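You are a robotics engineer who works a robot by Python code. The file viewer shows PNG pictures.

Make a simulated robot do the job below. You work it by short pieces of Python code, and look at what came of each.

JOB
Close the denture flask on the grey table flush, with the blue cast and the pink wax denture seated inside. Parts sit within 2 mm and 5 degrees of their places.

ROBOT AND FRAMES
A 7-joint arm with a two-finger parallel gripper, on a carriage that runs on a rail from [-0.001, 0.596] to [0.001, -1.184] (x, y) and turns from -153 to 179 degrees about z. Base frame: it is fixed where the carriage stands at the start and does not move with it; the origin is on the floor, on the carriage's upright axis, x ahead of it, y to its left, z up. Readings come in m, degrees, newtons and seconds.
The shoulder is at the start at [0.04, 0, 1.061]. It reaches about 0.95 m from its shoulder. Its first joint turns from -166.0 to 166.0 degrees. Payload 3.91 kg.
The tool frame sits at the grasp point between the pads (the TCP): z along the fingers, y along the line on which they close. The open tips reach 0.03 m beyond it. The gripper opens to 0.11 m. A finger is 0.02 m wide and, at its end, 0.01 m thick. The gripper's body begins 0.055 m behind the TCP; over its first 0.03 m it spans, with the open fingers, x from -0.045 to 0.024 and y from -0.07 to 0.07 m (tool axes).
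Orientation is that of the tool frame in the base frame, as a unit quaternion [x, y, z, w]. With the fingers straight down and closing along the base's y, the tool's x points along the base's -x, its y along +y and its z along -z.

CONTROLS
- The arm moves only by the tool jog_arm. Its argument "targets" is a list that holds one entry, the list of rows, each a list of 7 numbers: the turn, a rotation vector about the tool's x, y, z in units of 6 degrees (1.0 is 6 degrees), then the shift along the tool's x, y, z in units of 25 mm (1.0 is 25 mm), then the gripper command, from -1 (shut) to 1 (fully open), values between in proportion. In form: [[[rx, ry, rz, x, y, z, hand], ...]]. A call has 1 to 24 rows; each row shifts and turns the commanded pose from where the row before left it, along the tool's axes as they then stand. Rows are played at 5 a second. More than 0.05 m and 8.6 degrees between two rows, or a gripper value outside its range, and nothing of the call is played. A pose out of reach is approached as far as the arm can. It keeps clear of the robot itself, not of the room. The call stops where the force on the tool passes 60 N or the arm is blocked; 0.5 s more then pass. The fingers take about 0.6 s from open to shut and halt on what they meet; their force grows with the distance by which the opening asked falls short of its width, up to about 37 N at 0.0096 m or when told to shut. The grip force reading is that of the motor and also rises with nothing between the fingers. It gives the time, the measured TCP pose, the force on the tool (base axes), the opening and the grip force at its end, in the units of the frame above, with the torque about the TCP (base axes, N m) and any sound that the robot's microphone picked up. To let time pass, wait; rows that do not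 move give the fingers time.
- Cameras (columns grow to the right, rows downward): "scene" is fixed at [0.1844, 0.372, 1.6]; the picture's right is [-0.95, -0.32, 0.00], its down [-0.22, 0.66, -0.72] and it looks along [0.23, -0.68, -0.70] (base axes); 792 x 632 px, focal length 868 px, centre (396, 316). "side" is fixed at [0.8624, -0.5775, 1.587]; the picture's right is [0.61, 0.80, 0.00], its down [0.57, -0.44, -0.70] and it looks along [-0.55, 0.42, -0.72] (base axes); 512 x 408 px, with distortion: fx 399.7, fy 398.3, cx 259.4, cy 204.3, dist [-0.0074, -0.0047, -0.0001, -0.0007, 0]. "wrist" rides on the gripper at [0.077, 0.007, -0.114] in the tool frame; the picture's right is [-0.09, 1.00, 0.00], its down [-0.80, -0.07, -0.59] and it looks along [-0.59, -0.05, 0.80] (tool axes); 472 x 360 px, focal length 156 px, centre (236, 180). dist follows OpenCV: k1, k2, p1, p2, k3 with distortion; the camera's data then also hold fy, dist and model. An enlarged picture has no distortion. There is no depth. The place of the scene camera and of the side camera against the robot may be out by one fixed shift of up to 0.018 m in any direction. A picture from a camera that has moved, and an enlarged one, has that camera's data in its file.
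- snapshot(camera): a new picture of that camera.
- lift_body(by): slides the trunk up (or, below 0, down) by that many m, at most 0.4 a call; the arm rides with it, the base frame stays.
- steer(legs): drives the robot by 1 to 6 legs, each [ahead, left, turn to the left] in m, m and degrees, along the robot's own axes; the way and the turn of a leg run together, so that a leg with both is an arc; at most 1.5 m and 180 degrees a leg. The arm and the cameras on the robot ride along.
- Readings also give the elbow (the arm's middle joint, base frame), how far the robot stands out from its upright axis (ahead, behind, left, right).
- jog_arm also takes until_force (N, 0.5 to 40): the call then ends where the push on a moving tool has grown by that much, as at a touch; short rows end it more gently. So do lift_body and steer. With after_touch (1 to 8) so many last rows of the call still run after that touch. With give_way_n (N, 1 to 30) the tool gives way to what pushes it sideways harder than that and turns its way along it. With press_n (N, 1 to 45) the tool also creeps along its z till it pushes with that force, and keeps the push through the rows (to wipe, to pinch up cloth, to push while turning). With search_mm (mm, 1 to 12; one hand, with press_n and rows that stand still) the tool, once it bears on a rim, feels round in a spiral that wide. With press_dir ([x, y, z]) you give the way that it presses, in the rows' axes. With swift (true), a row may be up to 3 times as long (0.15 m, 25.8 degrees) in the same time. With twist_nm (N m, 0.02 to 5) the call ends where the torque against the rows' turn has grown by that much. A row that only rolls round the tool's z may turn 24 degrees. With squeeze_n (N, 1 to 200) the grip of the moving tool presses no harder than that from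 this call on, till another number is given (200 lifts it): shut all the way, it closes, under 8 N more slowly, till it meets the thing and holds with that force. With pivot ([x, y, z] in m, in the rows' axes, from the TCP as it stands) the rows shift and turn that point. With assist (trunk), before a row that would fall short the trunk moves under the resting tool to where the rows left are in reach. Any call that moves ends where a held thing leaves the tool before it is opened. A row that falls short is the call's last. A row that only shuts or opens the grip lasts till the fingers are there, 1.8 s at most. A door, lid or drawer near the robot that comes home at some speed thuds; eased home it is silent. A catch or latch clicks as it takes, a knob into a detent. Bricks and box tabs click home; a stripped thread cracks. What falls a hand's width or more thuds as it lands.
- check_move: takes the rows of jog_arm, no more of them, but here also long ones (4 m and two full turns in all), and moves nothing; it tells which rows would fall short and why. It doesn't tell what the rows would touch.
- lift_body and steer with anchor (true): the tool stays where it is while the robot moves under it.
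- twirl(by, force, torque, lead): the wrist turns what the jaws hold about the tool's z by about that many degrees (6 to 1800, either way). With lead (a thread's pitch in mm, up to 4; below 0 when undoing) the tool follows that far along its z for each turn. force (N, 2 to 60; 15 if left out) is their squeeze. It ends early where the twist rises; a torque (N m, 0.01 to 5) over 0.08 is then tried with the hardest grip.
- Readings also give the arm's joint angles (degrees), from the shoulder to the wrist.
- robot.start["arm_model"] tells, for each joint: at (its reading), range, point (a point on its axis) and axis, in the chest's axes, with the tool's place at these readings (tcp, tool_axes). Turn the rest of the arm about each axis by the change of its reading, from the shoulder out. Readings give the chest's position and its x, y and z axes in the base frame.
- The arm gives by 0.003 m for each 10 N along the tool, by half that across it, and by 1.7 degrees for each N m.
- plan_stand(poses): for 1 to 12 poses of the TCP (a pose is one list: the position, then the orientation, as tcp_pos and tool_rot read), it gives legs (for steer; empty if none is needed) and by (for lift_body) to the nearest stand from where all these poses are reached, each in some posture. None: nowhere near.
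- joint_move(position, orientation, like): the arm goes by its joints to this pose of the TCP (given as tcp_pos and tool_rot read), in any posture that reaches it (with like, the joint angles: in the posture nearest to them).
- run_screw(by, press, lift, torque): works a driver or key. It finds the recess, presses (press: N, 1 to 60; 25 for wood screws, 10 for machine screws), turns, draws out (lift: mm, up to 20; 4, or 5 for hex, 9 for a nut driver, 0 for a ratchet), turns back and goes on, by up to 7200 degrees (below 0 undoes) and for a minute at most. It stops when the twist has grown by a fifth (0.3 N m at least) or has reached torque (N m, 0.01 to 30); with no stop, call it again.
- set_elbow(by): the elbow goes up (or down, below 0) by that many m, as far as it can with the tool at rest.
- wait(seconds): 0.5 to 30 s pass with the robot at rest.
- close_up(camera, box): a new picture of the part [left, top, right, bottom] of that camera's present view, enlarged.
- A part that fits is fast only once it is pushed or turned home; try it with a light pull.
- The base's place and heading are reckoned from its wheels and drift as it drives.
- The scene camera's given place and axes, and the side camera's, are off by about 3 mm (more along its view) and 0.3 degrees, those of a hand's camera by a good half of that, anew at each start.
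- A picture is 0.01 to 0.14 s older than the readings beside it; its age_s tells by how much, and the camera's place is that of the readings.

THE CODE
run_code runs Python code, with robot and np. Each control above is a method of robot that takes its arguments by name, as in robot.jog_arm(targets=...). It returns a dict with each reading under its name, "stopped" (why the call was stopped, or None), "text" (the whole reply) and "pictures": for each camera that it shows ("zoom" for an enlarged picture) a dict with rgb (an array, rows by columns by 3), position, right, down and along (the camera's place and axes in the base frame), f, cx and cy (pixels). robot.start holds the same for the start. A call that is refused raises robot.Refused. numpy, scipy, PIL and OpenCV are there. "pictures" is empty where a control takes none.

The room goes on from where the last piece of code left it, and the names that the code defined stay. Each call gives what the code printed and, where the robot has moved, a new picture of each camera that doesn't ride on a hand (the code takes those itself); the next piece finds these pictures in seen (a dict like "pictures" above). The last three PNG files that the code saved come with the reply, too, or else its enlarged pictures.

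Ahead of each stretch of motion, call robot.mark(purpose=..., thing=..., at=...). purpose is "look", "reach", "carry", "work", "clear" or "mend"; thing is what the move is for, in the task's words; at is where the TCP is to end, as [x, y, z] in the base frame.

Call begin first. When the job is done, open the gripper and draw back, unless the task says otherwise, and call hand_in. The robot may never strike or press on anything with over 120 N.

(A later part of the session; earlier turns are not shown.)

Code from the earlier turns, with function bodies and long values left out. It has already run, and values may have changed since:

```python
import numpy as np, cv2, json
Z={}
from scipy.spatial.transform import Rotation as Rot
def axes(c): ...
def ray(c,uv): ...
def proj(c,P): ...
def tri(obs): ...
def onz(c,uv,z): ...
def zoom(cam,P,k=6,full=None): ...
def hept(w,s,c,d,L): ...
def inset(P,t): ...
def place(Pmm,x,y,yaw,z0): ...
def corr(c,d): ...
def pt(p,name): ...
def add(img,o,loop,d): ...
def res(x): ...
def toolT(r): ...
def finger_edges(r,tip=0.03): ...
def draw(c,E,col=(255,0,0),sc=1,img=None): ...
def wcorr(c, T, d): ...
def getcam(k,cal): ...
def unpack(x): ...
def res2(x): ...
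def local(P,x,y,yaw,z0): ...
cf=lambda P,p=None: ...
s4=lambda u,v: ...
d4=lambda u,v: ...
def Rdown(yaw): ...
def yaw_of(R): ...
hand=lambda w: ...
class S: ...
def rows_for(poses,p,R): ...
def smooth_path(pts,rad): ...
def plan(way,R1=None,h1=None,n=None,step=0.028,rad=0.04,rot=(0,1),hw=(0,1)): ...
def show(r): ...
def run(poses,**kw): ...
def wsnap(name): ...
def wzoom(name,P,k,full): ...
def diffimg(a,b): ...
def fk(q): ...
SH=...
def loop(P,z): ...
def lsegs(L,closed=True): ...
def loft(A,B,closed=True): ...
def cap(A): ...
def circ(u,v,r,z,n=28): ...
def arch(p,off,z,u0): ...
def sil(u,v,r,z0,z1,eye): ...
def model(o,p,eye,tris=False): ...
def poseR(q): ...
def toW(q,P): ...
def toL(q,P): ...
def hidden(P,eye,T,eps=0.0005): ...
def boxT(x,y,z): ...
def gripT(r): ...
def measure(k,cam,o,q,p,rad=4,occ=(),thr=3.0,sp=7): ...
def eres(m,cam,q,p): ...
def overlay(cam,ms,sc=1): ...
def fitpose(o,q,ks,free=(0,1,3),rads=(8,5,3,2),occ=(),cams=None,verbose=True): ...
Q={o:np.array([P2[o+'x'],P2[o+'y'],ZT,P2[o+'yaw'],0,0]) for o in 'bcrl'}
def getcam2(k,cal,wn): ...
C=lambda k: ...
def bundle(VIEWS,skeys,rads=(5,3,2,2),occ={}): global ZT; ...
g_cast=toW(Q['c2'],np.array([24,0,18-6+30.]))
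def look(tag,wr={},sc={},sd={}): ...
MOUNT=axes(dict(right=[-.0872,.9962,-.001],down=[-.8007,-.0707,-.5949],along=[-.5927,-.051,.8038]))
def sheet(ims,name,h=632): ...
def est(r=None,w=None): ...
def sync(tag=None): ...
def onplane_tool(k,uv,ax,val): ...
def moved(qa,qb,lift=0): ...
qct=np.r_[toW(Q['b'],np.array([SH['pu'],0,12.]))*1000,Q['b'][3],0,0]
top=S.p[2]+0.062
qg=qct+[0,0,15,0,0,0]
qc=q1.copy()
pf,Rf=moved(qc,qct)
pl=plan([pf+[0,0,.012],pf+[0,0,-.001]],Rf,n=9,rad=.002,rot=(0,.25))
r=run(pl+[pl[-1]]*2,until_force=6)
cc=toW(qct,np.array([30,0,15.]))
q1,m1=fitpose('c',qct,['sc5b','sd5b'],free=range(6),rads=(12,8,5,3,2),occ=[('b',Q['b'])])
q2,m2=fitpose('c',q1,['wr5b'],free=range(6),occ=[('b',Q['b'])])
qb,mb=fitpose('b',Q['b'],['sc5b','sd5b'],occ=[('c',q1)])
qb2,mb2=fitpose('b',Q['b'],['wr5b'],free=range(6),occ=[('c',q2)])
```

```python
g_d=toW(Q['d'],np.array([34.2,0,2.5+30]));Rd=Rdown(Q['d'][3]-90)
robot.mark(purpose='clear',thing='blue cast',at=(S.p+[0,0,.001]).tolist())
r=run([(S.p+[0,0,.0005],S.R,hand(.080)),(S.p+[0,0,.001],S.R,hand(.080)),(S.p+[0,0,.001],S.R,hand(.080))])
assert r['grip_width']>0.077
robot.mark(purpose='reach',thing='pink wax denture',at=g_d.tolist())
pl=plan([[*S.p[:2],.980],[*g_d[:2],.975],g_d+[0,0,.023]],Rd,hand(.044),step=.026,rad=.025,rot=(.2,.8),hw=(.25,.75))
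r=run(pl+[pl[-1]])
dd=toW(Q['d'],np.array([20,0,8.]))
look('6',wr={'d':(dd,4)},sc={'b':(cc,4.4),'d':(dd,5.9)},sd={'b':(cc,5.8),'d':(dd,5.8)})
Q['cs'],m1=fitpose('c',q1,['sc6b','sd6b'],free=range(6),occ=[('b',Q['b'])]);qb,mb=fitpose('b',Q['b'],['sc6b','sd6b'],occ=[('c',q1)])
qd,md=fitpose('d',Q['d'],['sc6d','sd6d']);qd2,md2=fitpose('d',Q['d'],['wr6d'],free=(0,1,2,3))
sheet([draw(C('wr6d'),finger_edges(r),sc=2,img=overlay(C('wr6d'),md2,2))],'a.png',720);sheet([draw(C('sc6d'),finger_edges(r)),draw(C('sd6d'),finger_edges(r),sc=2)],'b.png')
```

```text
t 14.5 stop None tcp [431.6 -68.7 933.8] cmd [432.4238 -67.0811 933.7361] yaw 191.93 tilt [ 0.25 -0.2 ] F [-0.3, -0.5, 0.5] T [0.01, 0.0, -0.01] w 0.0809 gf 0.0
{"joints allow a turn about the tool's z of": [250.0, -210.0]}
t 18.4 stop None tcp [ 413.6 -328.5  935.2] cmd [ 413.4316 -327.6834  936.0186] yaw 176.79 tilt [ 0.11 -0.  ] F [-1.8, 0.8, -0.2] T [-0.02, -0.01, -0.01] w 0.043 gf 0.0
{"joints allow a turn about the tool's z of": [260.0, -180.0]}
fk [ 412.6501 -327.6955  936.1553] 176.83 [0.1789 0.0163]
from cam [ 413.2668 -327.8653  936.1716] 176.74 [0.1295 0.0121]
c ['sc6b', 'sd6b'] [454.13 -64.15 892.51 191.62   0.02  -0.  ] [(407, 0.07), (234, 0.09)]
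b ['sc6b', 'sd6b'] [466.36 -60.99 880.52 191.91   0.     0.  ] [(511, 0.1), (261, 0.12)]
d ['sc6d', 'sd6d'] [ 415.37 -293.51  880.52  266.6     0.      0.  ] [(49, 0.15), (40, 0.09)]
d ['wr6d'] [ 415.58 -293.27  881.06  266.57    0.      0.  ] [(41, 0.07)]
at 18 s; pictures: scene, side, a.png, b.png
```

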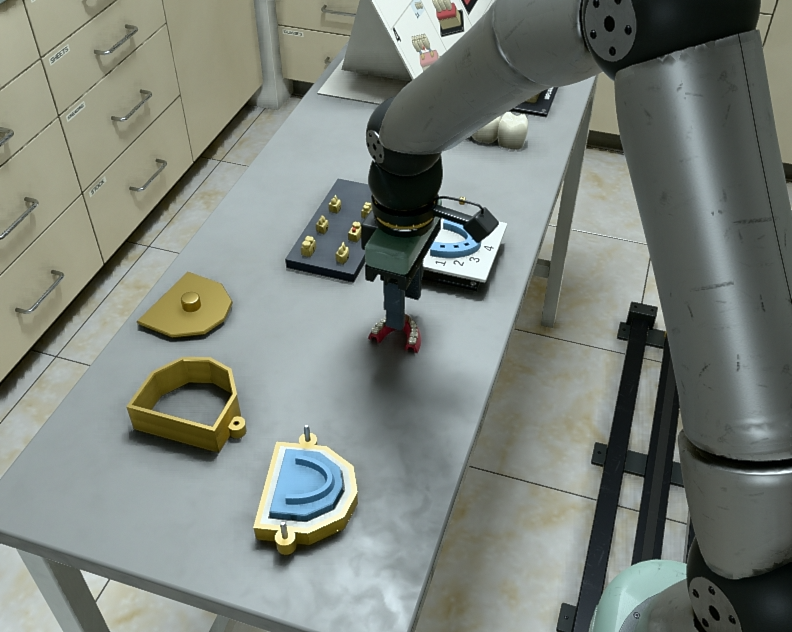

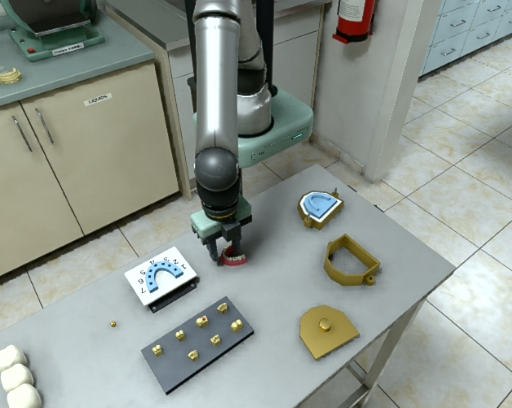

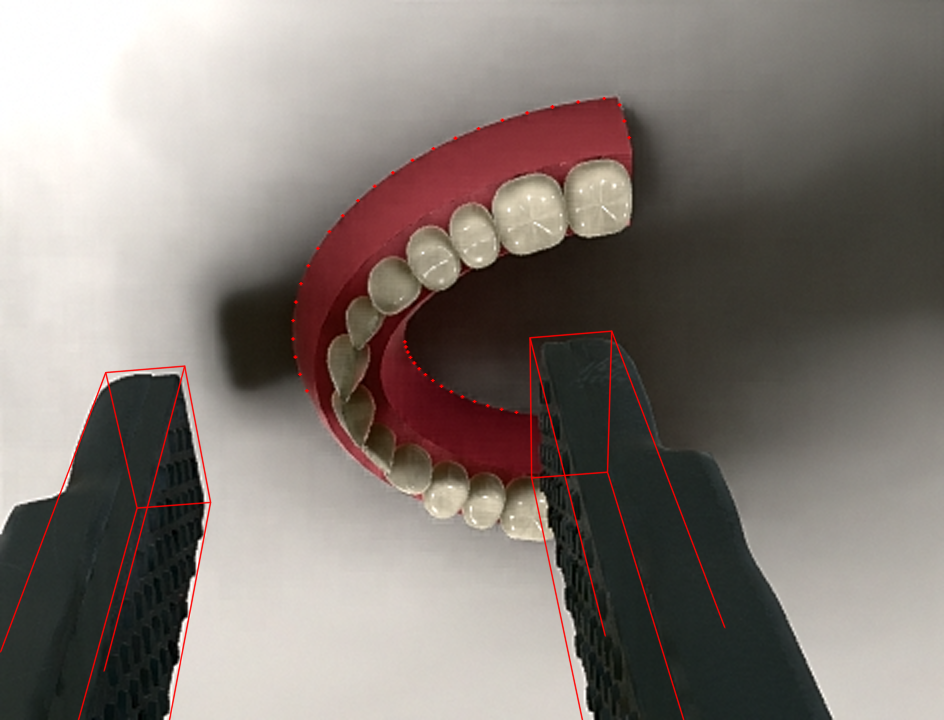

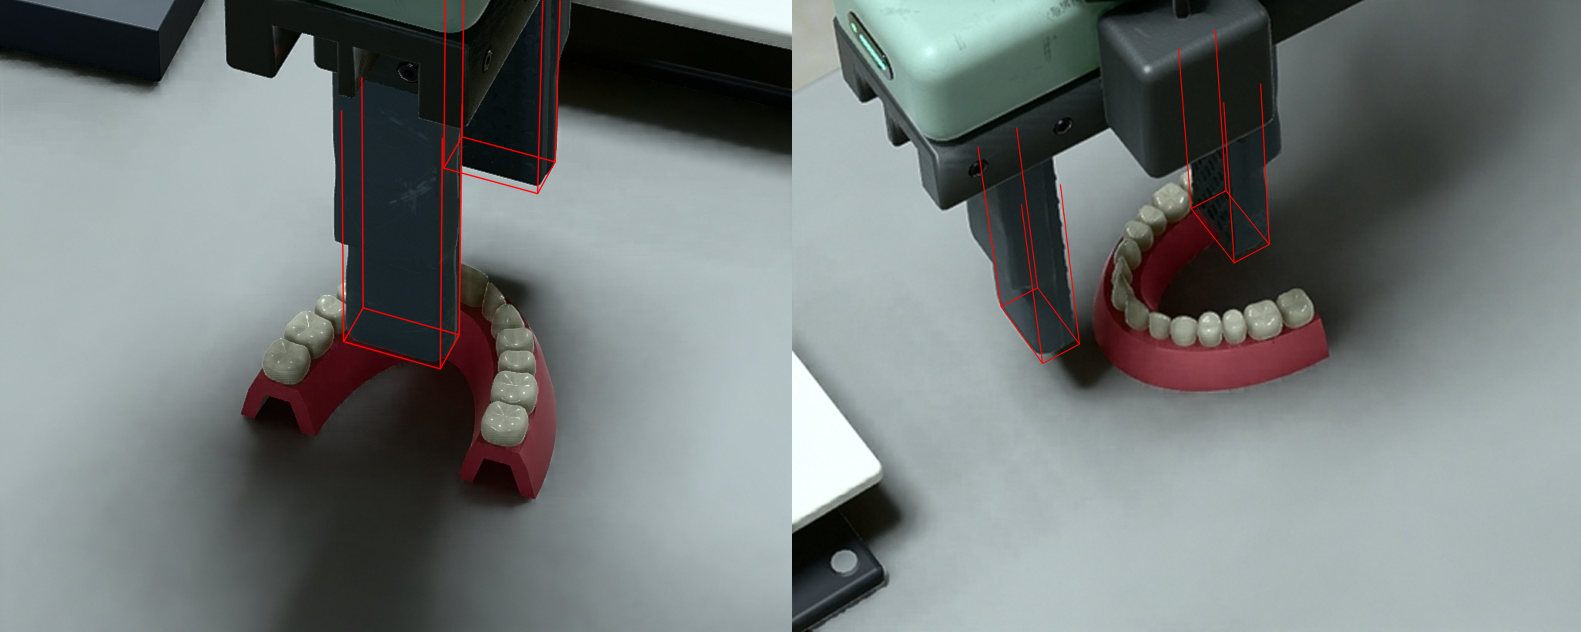

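```python
Q['b']=qb;Q['d']=qd
g_d=toW(Q['d'],np.array([34.2,0,2.3+30]));Rd=Rdown(Q['d'][3]-90)
pl=plan([g_d],Rd,n=6)
pl+=[pl[-1]]+[(pl[-1][0],pl[-1][1],-1.)]*2
r=run(pl,squeeze_n=7.5)
look('7',wr={'d':(dd,4)},sc={'d':(dd,5.9)},sd={'d':(dd,5.8)})
qd,md=fitpose('d',Q['d'],['sc7d','sd7d'],rads=(14,8,5,3,2));qd6,md=fitpose('d',qd,['sc7d','sd7d'],free=range(6));qd2,md2=fitpose('d',qd,['wr7d'],free=(0,1,2,3))
sheet([overlay(C('wr7d'),md2,2)],'a.png',720);sheet([overlay(C('sc7d'),md[:1]),overlay(C('sd7d'),md[1:],2)],'b.png')
```

```text
t 25.1 stop None tcp [ 411.3 -327.8  912.6] cmd [ 413.3381 -327.645   912.8186] yaw 176.22 tilt [0.23 0.11] F [-0.4, 0.2, -0.5] T [0.0, -0.02, -0.05] w 0.0221 gf 8.2
{'mean force': [-0.05, -0.06, 0.3], "joints allow a turn about the tool's z of": [260.0, -180.0]}
fk [ 411.5741 -328.0552  912.8344] 176.18 [0.0821 0.0716]
from cam [ 412.5974 -327.7404  912.7586] 176.21 [0.1963 0.0246]
d ['sc7d', 'sd7d'] [ 415.55 -294.92  880.52  265.66    0.      0.  ] [(34, 0.18), (20, 0.11)]
d ['sc7d', 'sd7d'] [ 415.53 -294.95  880.54  265.75   -0.21    0.27] [(35, 0.23), (20, 0.1)]
d ['wr7d'] [ 414.71 -294.59  882.04  266.01    0.      0.  ] [(30, 0.05)]
at 25 s; pictures: scene, side, a.png, b.png
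```

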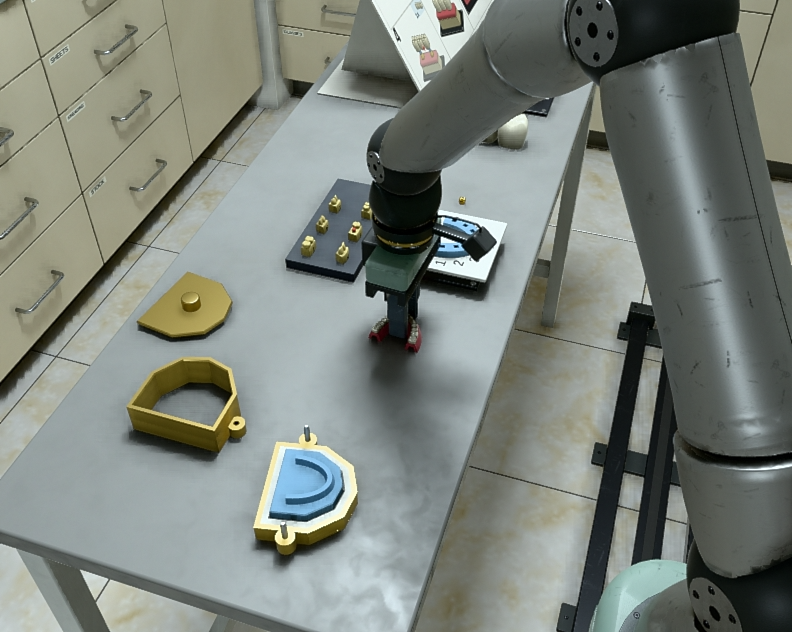

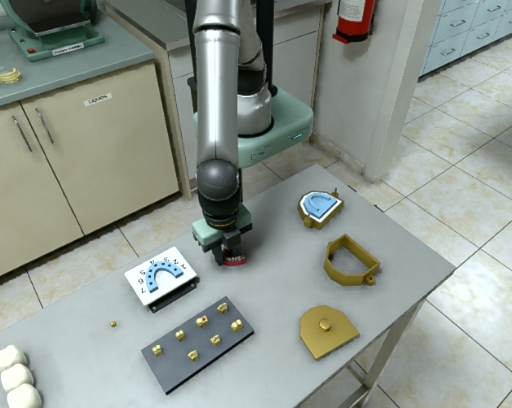

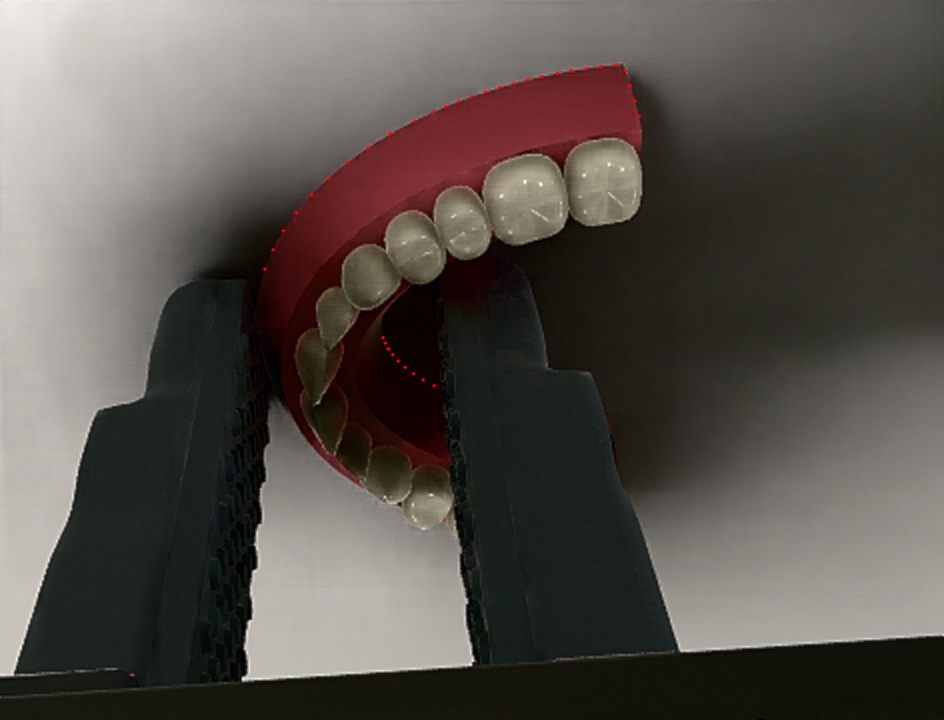

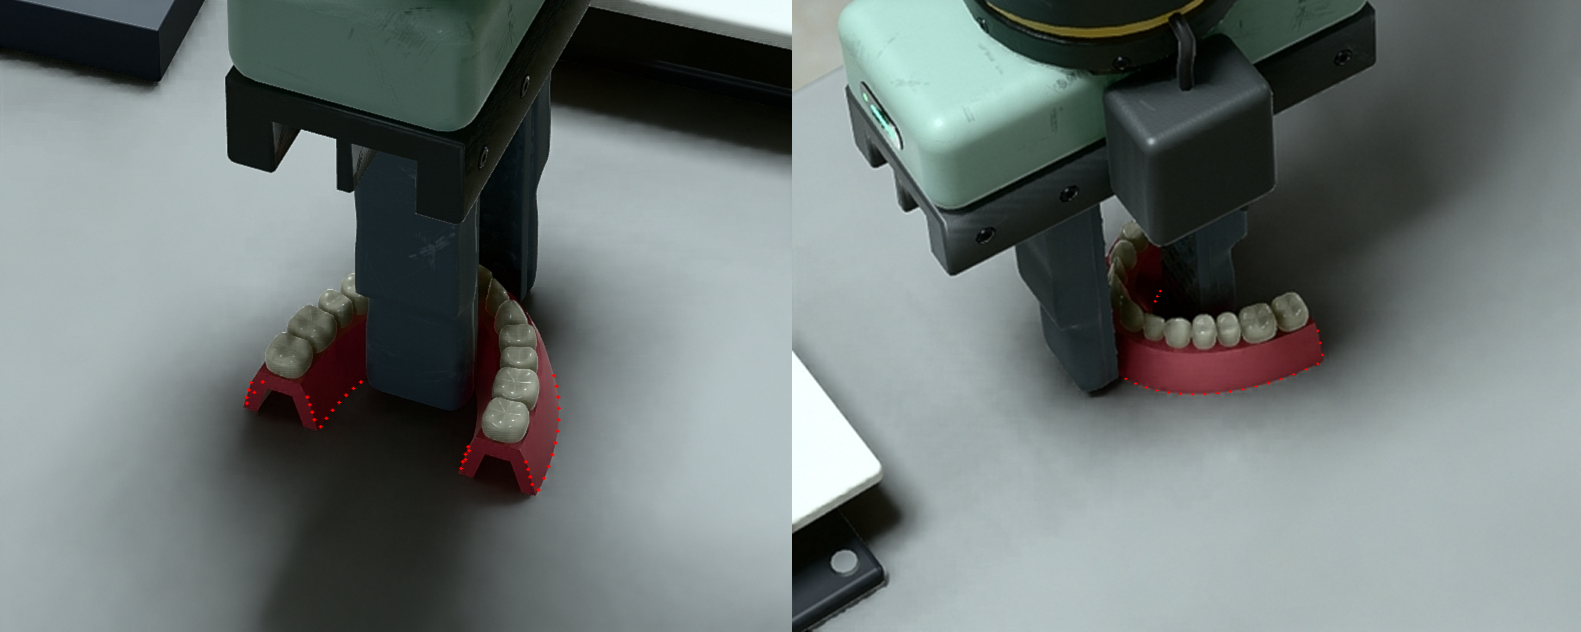

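```python
def moved2(p,R,qa,qb):
    Rr=poseR(qb)@poseR(qa).T
    return Rr@(p-np.array(qa[:3])/1000)+np.array(qb[:3])/1000,Rr@R
qdt=np.r_[toW(Q['cs'],np.array([SH['u0'],0,18.05]))*1000,Q['cs'][3],0,0]
qd[3]=265.8
pf,Rf=moved2(np.array([.4126,-.3279,.9127]),Rdown(176.25),qd,qdt);print(qdt,pf,yaw_of(Rf))
robot.mark(purpose='carry',thing='pink wax denture',at=pf.tolist())
top=S.p[2]+0.063
pl=plan([[*S.p[:2],top],[*pf[:2],top],pf+[0,0,.012]],Rf,step=.02,rad=.028,rot=(.12,.85))
print(len(pl),np.abs(np.array(rows_for(pl,S.p,S.R))).max(0));print(robot.check_move(targets=[rows_for(pl,S.p,S.R)])['text'])
r=run((pl+[pl[-1]])[:24])
dd=toW(qdt,np.array([20,0,10.]))
look('8',wr={'d':(dd,3.3)},sc={'d':(dd,5.2)},sd={'d':(dd,5.8)})
qg=qdt+[0,0,12,0,0,0]
q1,m1=fitpose('d',qg,['sc8d','sd8d'],free=range(4),rads=(12,8,5,3,2));q1,m1=fitpose('d',q1,['sc8d','sd8d'],free=range(6))
qc,mc=fitpose('c',Q['cs'],['sc8d','sd8d'],occ=[('d',q1),('b',Q['b'])])
sheet([Z['wr8d']['rgb']],'a.png',720);sheet([overlay(C('sc8d'),[m1[0],mc[0]]),overlay(C('sd8d'),[m1[1],mc[1]],2)],'b.png')
```

```text
[440.7941 -66.8963 910.5601 191.6191   0.       0.    ] [ 0.4083 -0.0731  0.9427] 102.06905732489251
22 [0.     0.     1.0285 0.7447 0.7333 0.6309 1.    ]
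every row is in reach
t 29.9 stop None tcp [408.2 -74.  955.4] cmd [408.2558 -73.0508 954.7415] yaw 101.77 tilt [0.07 0.09] F [0.2, 0.4, -0.2] T [-0.04, 0.01, 0.01] w 0.0221 gf 8.9
{"joints allow a turn about the tool's z of": [170.0, -300.0]}
fk [407.0813 -73.537  955.6124] 101.70 [0.0186 0.0347]
from cam [406.4857 -74.0776 955.1721] 101.63 [-0.0619  0.0133]
d ['sc8d', 'sd8d'] [440.67 -67.14 923.33 191.34   0.     0.  ] [(42, 0.11), (30, 0.16)]
d ['sc8d', 'sd8d'] [440.52 -67.1  923.18 191.19   0.19   0.62] [(42, 0.06), (30, 0.08)]
c ['sc8d', 'sd8d'] [454.13 -64.15 892.51 191.64   0.02  -0.  ] [(221, 0.07), (108, 0.12)]
at 30 s; pictures: scene, side, a.png, b.png
```

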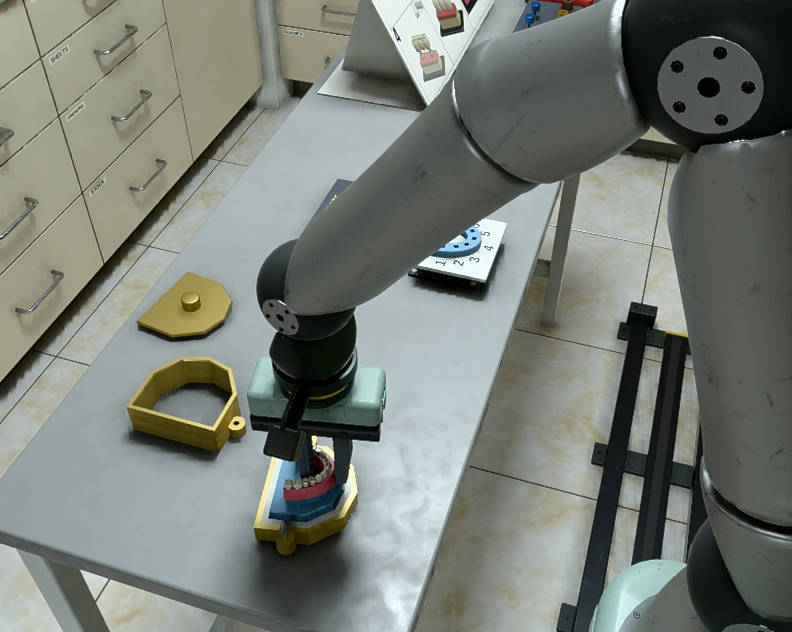

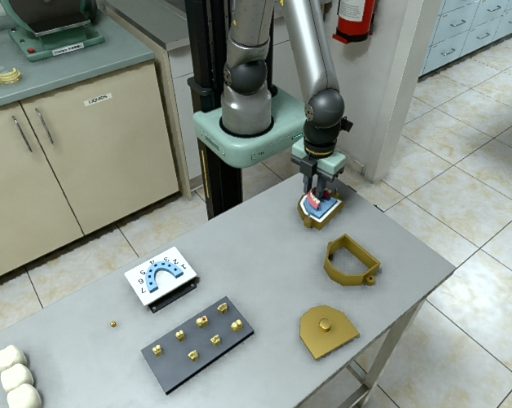

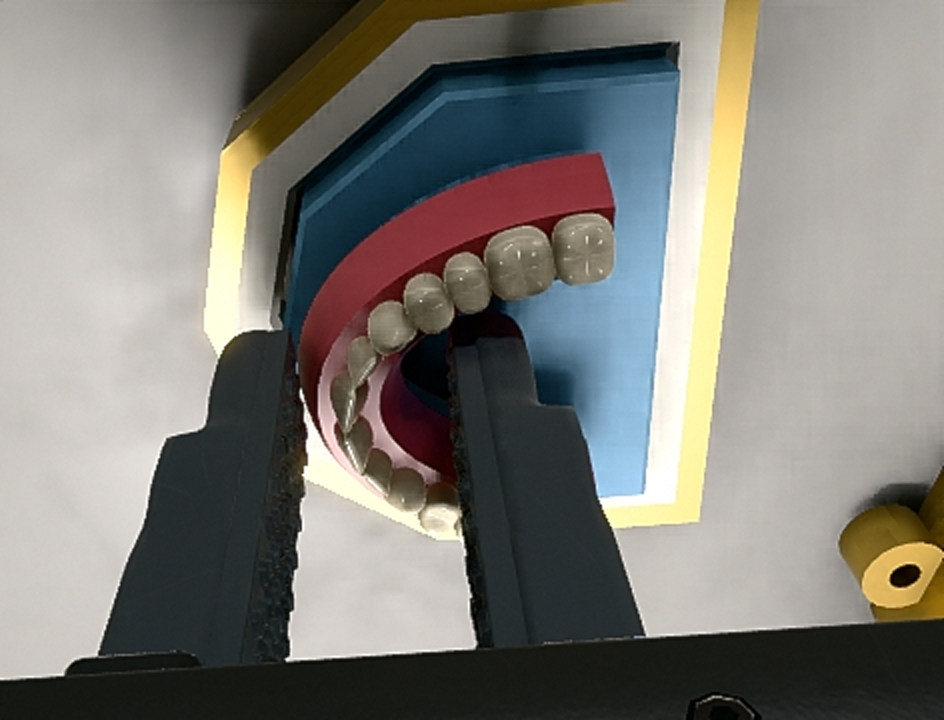

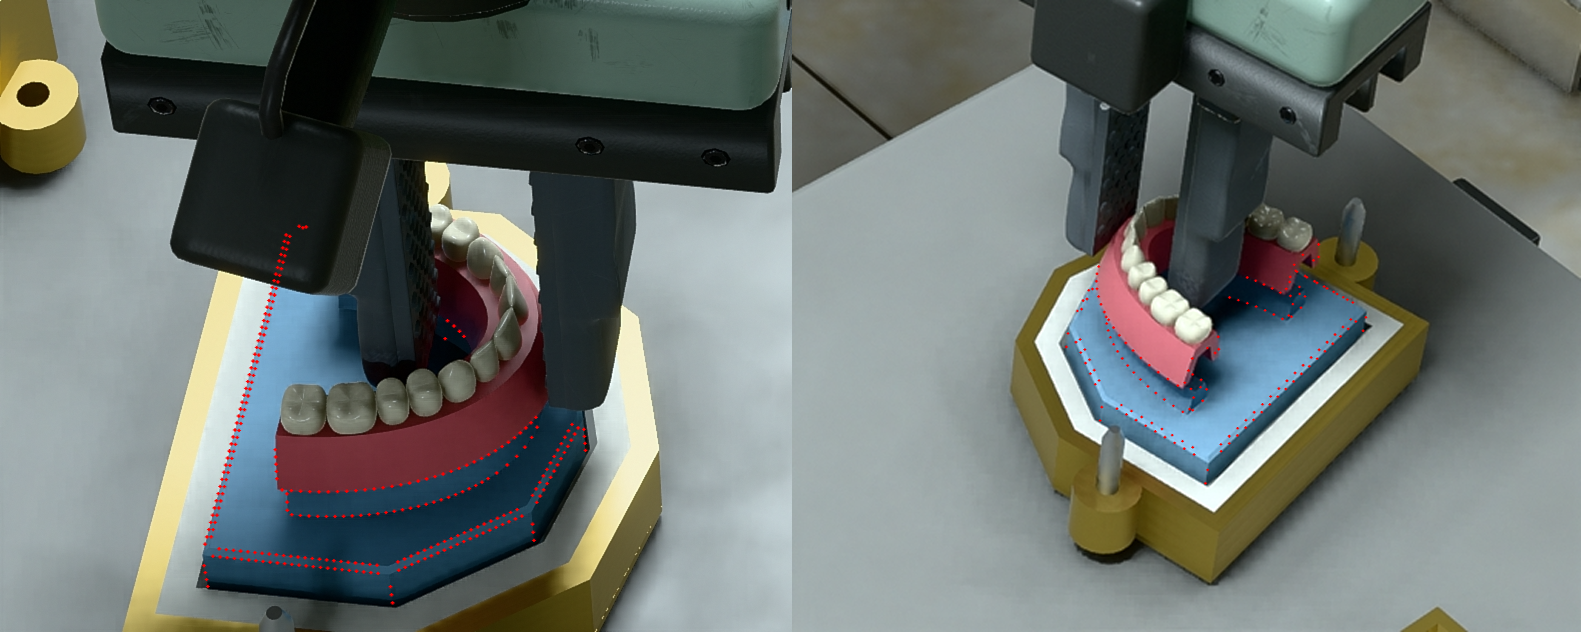

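```python
qa=np.array([440.6,-67.1,923.3,191.3,0,0])
pf,Rf=moved(qa,qdt);print(pf*1000)
pl=plan([pf+[0,0,.009],pf+[0,0,-.0006]],Rf,n=8,rad=.002,rot=(0,.3))
r=run(pl+[pl[-1]]*2,until_force=4)
dd=toW(qdt,np.array([20,0,5.]))
look('9',wr={'d':(dd,3.3)},sc={'d':(dd,5.2)},sd={'d':(dd,5.8)})
q1,m1=fitpose('d',qdt,['sc9d','sd9d'],free=range(4),rads=(12,8,5,3,2));q1,m1=fitpose('d',q1,['sc9d','sd9d'],free=range(6))
qc,mc=fitpose('c',Q['cs'],['sc9d','sd9d'],occ=[('d',q1),('b',Q['b'])]);print(toL(qc,q1[:3]/1000))
sheet([Z['sc9d']['rgb'],Z['sd9d']['rgb']],'b.png')
```

```text
[408.4835 -73.0271 942.0016]
t 34.1 stop None tcp [407.  -72.8 942.7] cmd [408.4835 -73.0271 941.4016] yaw 102.18 tilt [0.16 0.02] F [0.2, -0.6, 1.8] T [-0.03, 0.01, -0.03] w 0.0221 gf 8.1
{'mean force': [0.09, 0.15, 0.84], "joints allow a turn about the tool's z of": [170.0, -300.0]}
fk [407.2517 -73.521  942.595 ] 102.21 [0.12   0.0295]
from cam [407.573  -74.0127 943.0214] 102.16 [0.1241 0.0005]
d ['sc9d', 'sd9d'] [440.78 -66.92 910.53 191.75   0.     0.  ] [(42, 0.09), (33, 0.11)]
d ['sc9d', 'sd9d'] [440.74 -66.9  910.48 191.7    0.08   0.2 ] [(42, 0.08), (33, 0.09)]
c ['sc9d', 'sd9d'] [454.12 -64.15 892.51 191.65   0.02  -0.  ] [(171, 0.08), (89, 0.1)]
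[13.6574 -0.0149 17.974 ]
at 34 s; pictures: scene, side, b.png
```

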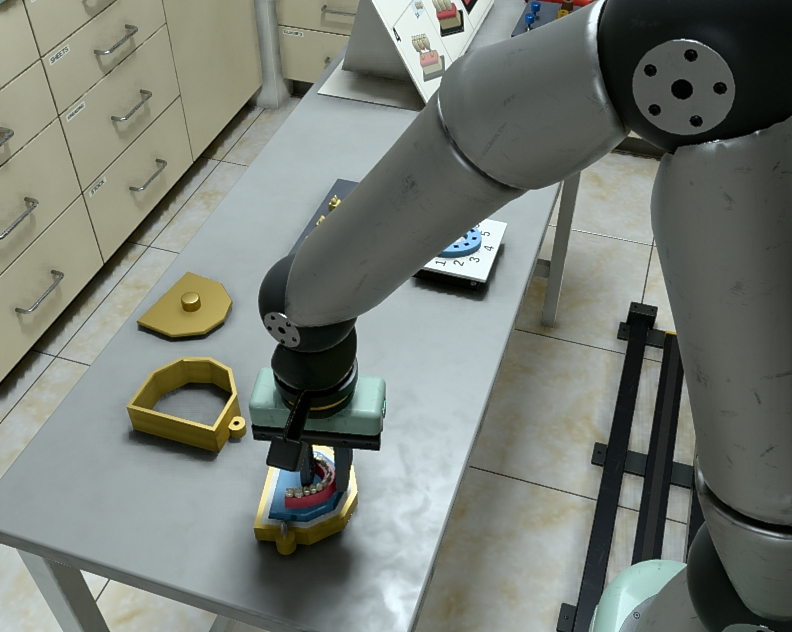

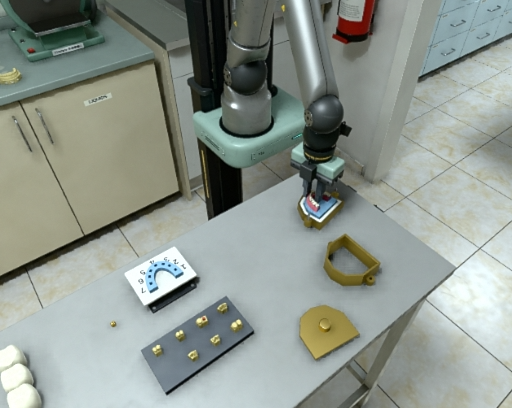

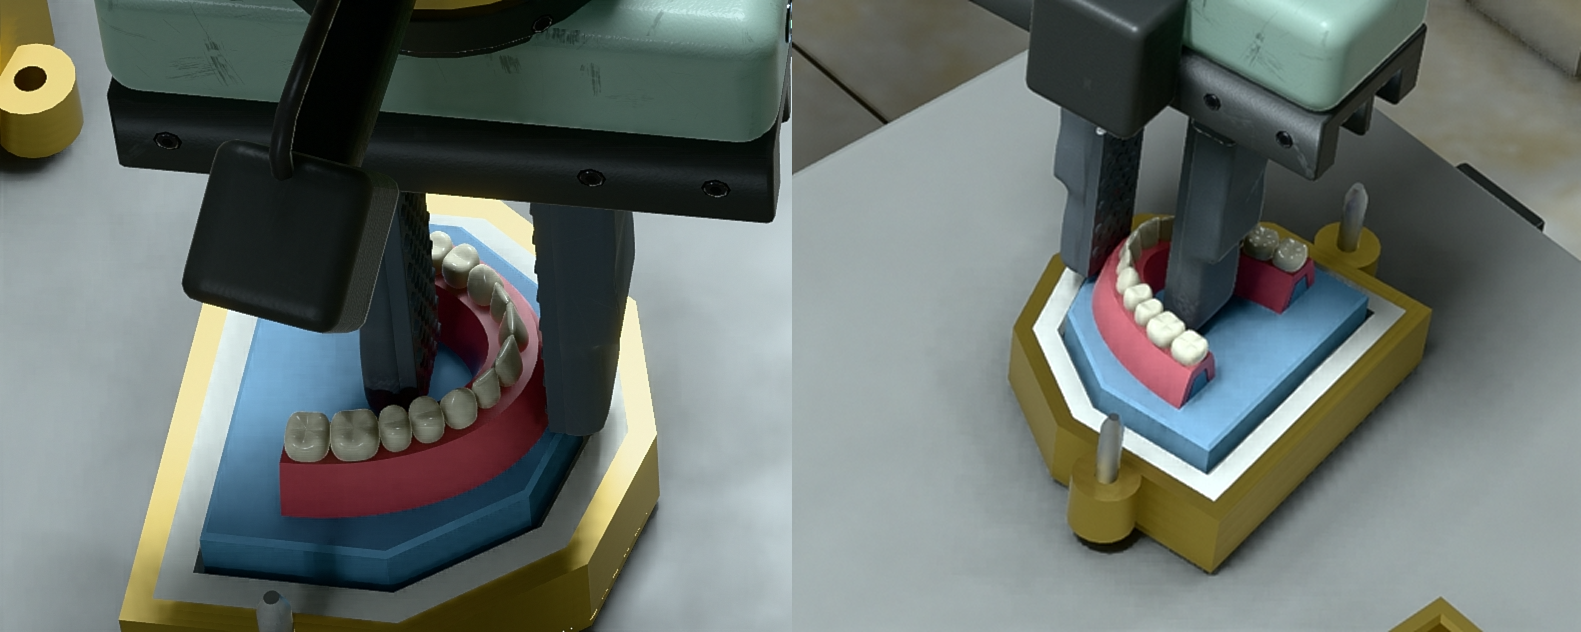

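```python
Q['ds']=q1
g_r=toW(Q['r'],np.array([SH['L']/2,0,36-20+30.]));Rr_=Rdown(Q['r'][3]-90)
robot.mark(purpose='clear',thing='pink wax denture',at=(S.p+[0,0,.0006]).tolist())
r=run([(S.p+[0,0,.0002],S.R,hand(.034)),(S.p+[0,0,.0004],S.R,hand(.040)),(S.p+[0,0,.0006],S.R,hand(.040))])
assert r['grip_width']>0.033
robot.mark(purpose='reach',thing='flask ring',at=g_r.tolist())
pl=plan([[*S.p[:2],.985],[*g_r[:2],.985],g_r+[0,0,.028]],Rr_,1.0,step=.022,rad=.025,rot=(.17,.88),hw=(.2,.7))
print(len(pl),np.abs(np.array(rows_for(pl,S.p,S.R))).max(0))
r=run(pl+[pl[-1]],squeeze_n=32)
rr=toW(Q['r'],np.array([42,0,20.]))
look('10',wr={'r':(rr,2.4)},sc={'b':(cc,4.4),'r':(rr,4.4)},sd={'b':(cc,5.8),'r':(rr,5.5)})
Q['ds'],m1=fitpose('d',Q['ds'],['sc10b','sd10b'],free=range(6));fitpose('c',Q['cs'],['sc10b','sd10b'],occ=[('d',Q['ds']),('b',Q['b'])]);Q['b'],_=fitpose('b',Q['b'],['sc10b','sd10b'],occ=[('d',Q['ds']),('c',Q['cs'])])
qr,mr=fitpose('r',Q['r'],['sc10r','sd10r']);qr2,mr2=fitpose('r',Q['r'],['wr10r'],free=range(4))
sheet([draw(C('wr10r'),finger_edges(r),sc=2,img=overlay(C('wr10r'),mr2,2))],'a.png',720);sheet([Z['sc10b']['rgb'],Z['sd10b']['rgb']],'b.png')
```

```text
t 35.2 stop None tcp [407.  -72.8 942.7] cmd [408.4835 -73.0271 942.0016] yaw 102.34 tilt [0.16 0.02] F [0.4, 0.1, 0.5] T [0.01, 0.01, -0.02] w 0.04 gf 0.0
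{"joints allow a turn about the tool's z of": [170.0, -300.0]}
20 [0.     0.     1.2182 0.648  0.513  0.4932 1.    ]
t 39.5 stop None tcp [ 584.4 -138.6  954.9] cmd [ 585.2627 -137.8604  954.5186] yaw 180.23 tilt [-0.11  0.11] F [0.3, 0.7, -1.0] T [0.01, -0.04, 0.01] w 0.1097 gf 0.0
{"joints allow a turn about the tool's z of": [230.0, -200.0]}
fk [ 583.604  -139.3814  954.5311] 180.15 [-0.133  0.149]
from cam [ 584.4843 -140.1617  955.6348] 180.09 [-0.1139  0.1083]
d ['sc10b', 'sd10b'] [440.78 -66.9  910.57 191.71   0.05   0.06] [(56, 0.09), (45, 0.06)]
c ['sc10b', 'sd10b'] [454.13 -64.15 892.51 191.62   0.02  -0.  ] [(215, 0.06), (67, 0.09)]
b ['sc10b', 'sd10b'] [466.36 -60.99 880.52 191.91   0.     0.  ] [(501, 0.11), (139, 0.15)]
r ['sc10r', 'sd10r'] [585.09 -93.02 880.52 270.24   0.     0.  ] [(497, 0.13), (235, 0.14)]
r ['wr10r'] [585.29 -94.43 881.7  270.17   0.     0.  ] [(351, 0.1)]
at 40 s; pictures: scene, side, a.png, b.png
```

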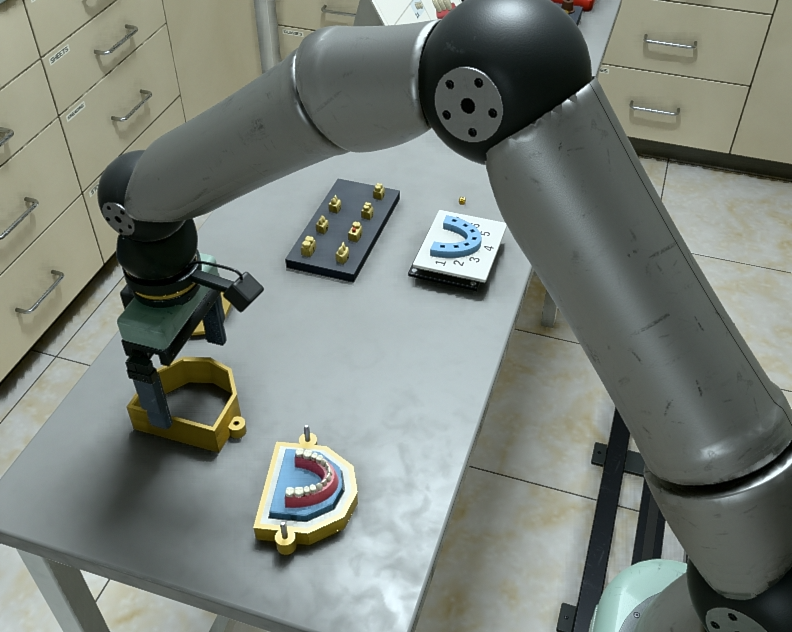

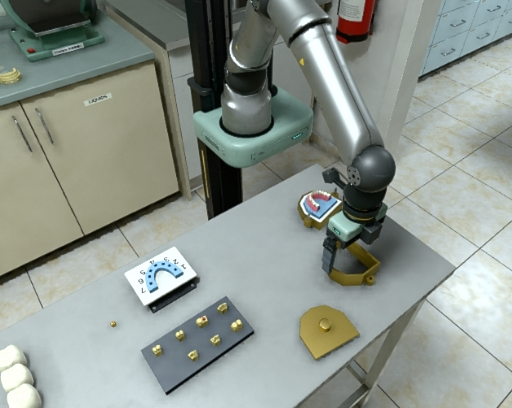

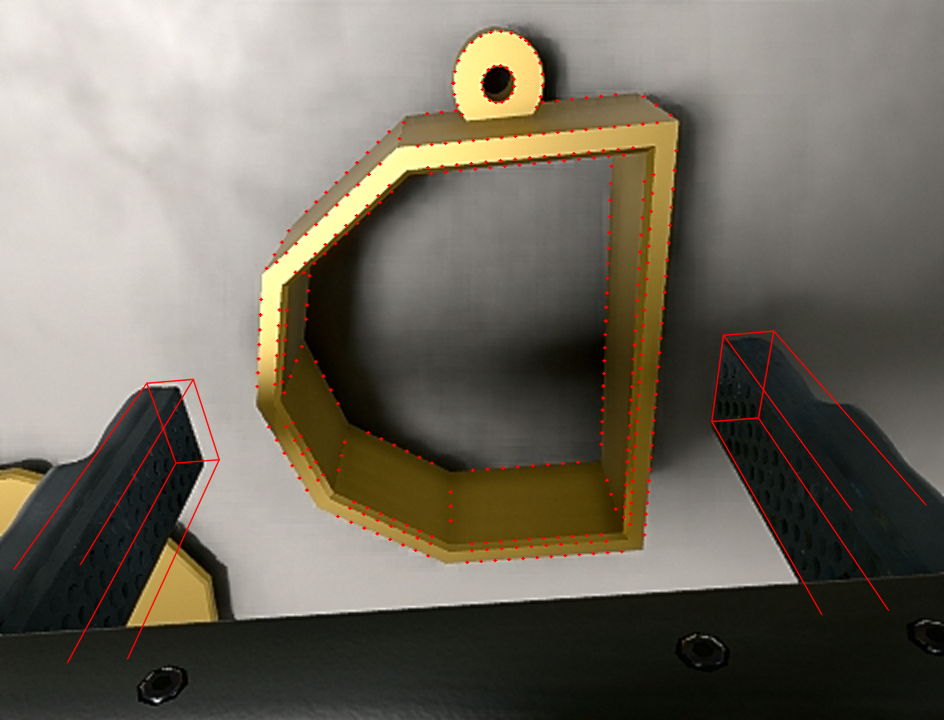

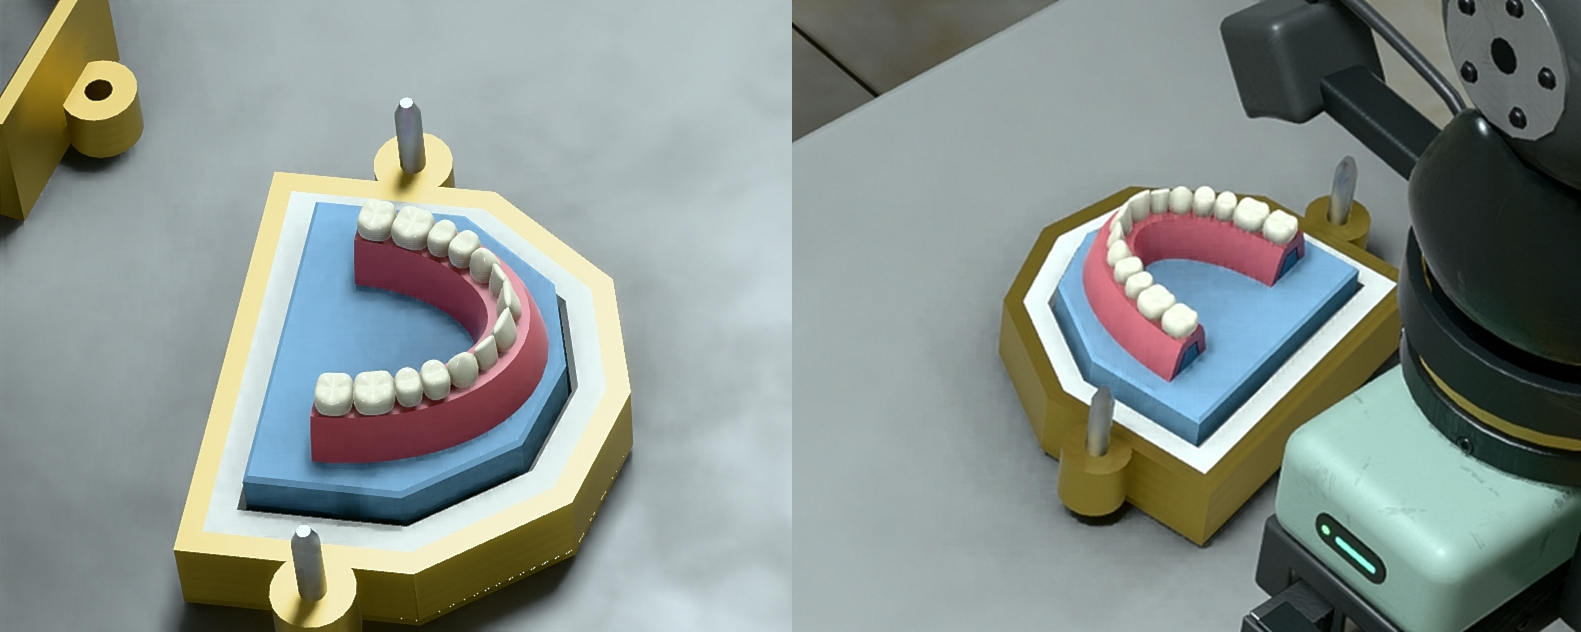

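```python
pl=plan([g_r+[0.0005,0.0007,0]],Rr_,n=6)
pl+=[pl[-1]]+[(pl[-1][0],pl[-1][1],-1.)]*2
r=run(pl,squeeze_n=32)
look('11',wr={'r':(rr,2.0)},sc={'r':(rr,4.4)},sd={'r':(rr,5.5)})
qr,mr=fitpose('r',Q['r'],['sc11r','sd11r'],free=range(6),rads=(12,8,5,3,2));qr2,mr2=fitpose('r',qr,['wr11r'],free=range(6))
sheet([overlay(C('wr11r'),mr2,2)],'a.png',720);sheet([Z['sc11r']['rgb'],Z['sd11r']['rgb']],'b.png')
```

```text
t 42.0 stop None tcp [ 584.3 -136.7  926.4] cmd [ 585.7627 -137.1604  926.5186] yaw 180.11 tilt [-0.11  0.11] F [-0.2, -0.1, 0.4] T [0.13, 0.22, -0.04] w 0.0892 gf 30.8
{'mean force': [-0.18, -0.15, 0.12], "joints allow a turn about the tool's z of": [230.0, -200.0]}
fk [ 584.3624 -137.9501  926.4339] 180.17 [-0.0439  0.0464]
from cam [ 584.9064 -136.9059  926.4954] 180.05 [-0.1509  0.0124]
r ['sc11r', 'sd11r'] [585.09 -93.37 880.56 270.21   0.01   0.04] [(421, 0.12), (193, 0.14)]
r ['wr11r'] [585.43 -92.33 881.03 270.15  -0.07   0.03] [(253, 0.1)]
at 42 s; pictures: scene, side, a.png, b.png
```

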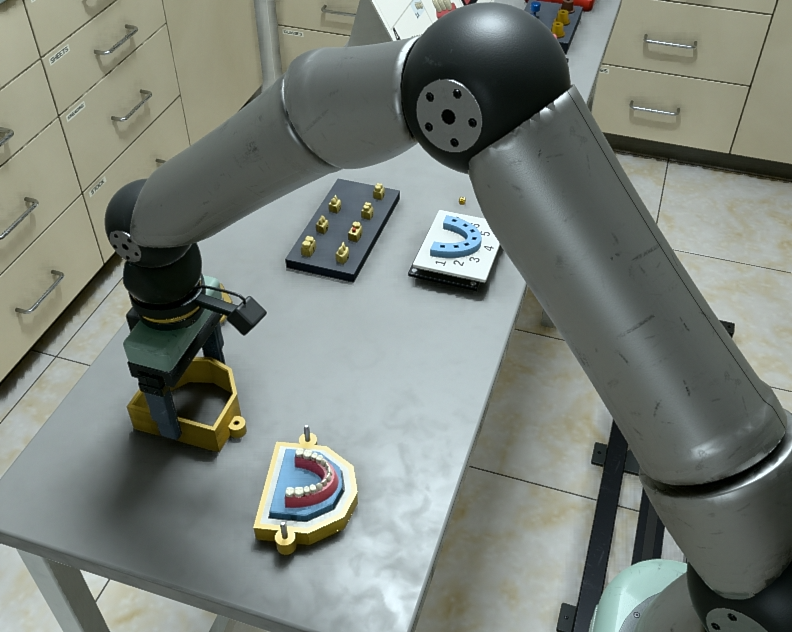

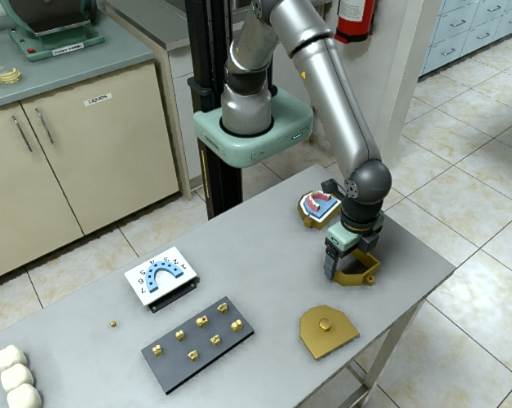

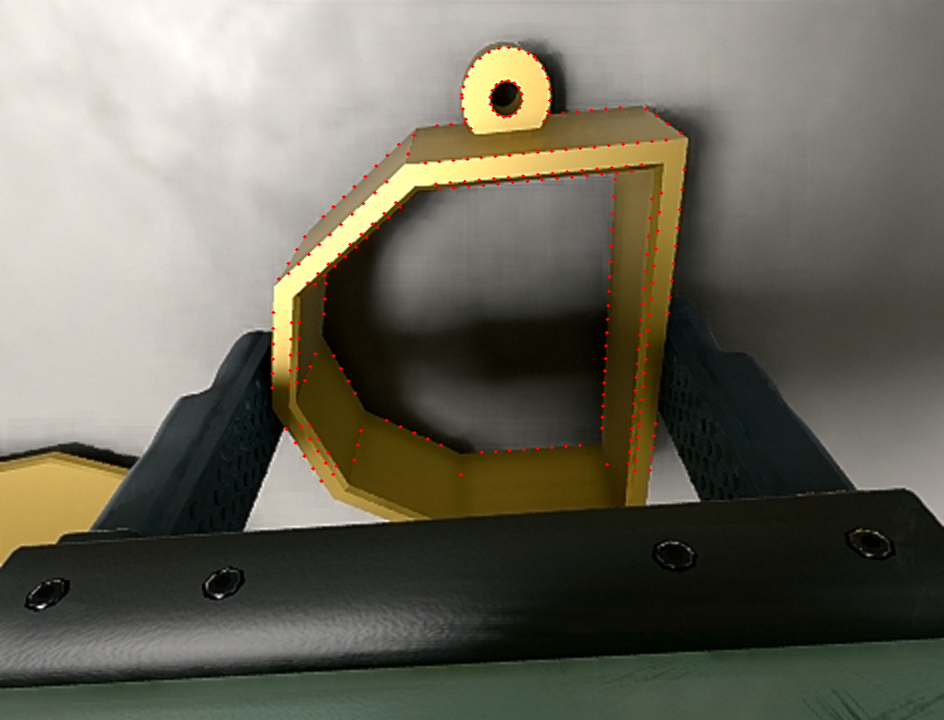

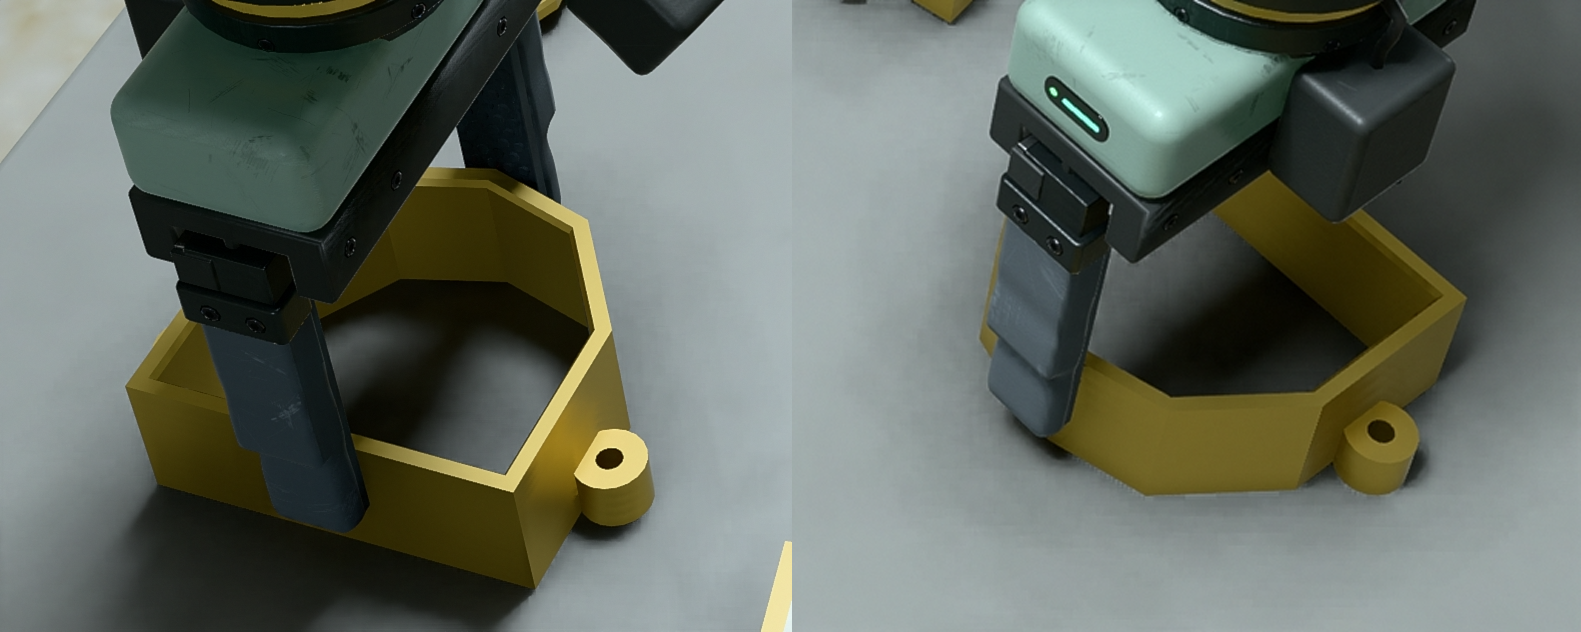

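```python
qrt=Q['b']+[0,0,SH['bh'],0,0,0];qr[4:]=0
pf,Rf=moved2(np.array([.5850,-.1376,.9265]),Rdown(180.15),qr,qrt);print(qrt,pf,yaw_of(Rf))
robot.mark(purpose='carry',thing='flask ring',at=pf.tolist())
top=S.p[2]+0.070
pl=plan([[*S.p[:2],top],[*pf[:2],top],pf+[0,0,.029]],Rf,step=.018,rad=.026,rot=(.14,.88))
print(len(pl),np.abs(np.array(rows_for(pl,S.p,S.R))).max(0))
r=run(pl+[pl[-1]]*2)
rr=toW(qrt,np.array([42,0,22.]))
look('12',wr={'r':(rr+[0,.01,.01],2.0)},sc={'r':(rr,4.0)},sd={'r':(rr,5.2)})
qg=qrt+[0,0,28,0,0,0]
q1,m1=fitpose('r',qg,['sc12r','sd12r'],free=range(6),rads=(12,8,5,3,2));q2,m2=fitpose('r',q1,['wr12r'],free=range(6))
qb,mb=fitpose('b',Q['b'],['sc12r','sd12r'],occ=[('r',q1),('c',Q['cs']),('d',Q['ds'])])
print(toL(qb,toW(q1,np.array([[SH['pinu'],56,0],[SH['pinu'],-56,0]]))))
sheet([overlay(C('wr12r'),m2,2)],'a.png',720);sheet([overlay(C('sc12r'),[m1[0],mb[0]]),overlay(C('sd12r'),[m1[1],mb[1]],2)],'b.png')
```

```text
[466.3594 -60.9893 902.5885 191.9086   0.       0.    ] [ 0.423  -0.0699  0.9485] 101.84504602685546
20 [0.     0.     1.1769 0.6611 0.4591 0.6483 1.    ]
t 46.5 stop None tcp [422.2 -70.9 977.6] cmd [423.0248 -69.863  977.5258] yaw 101.93 tilt [-0.34  0.13] F [-0.1, 0.7, -5.2] T [0.01, 0.03, 0.0] w 0.0892 gf 31.3
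{'mean force': [0.39, -0.17, -5.24], "joints allow a turn about the tool's z of": [110.0, -300.0]}
fk [422.0343 -69.8951 977.7739] 102.17 [-0.1761  0.0539]
from cam [420.7957 -70.4791 977.5982] 101.94 [-0.3235  0.0362]
r ['sc12r', 'sd12r'] [466.23 -61.92 931.47 192.1   -0.04   0.29] [(468, 0.18), (239, 0.14)]
r ['wr12r'] [464.22 -61.96 931.67 192.02  -0.22   0.53] [(258, 0.16)]
b ['sc12r', 'sd12r'] [466.35 -60.99 880.52 191.91   0.     0.  ] [(346, 0.11), (162, 0.17)]
[[ 31.187   56.9927  51.0869]
 [ 31.5556 -55.0067  51.1358]]
at 47 s; pictures: scene, side, a.png, b.png
```

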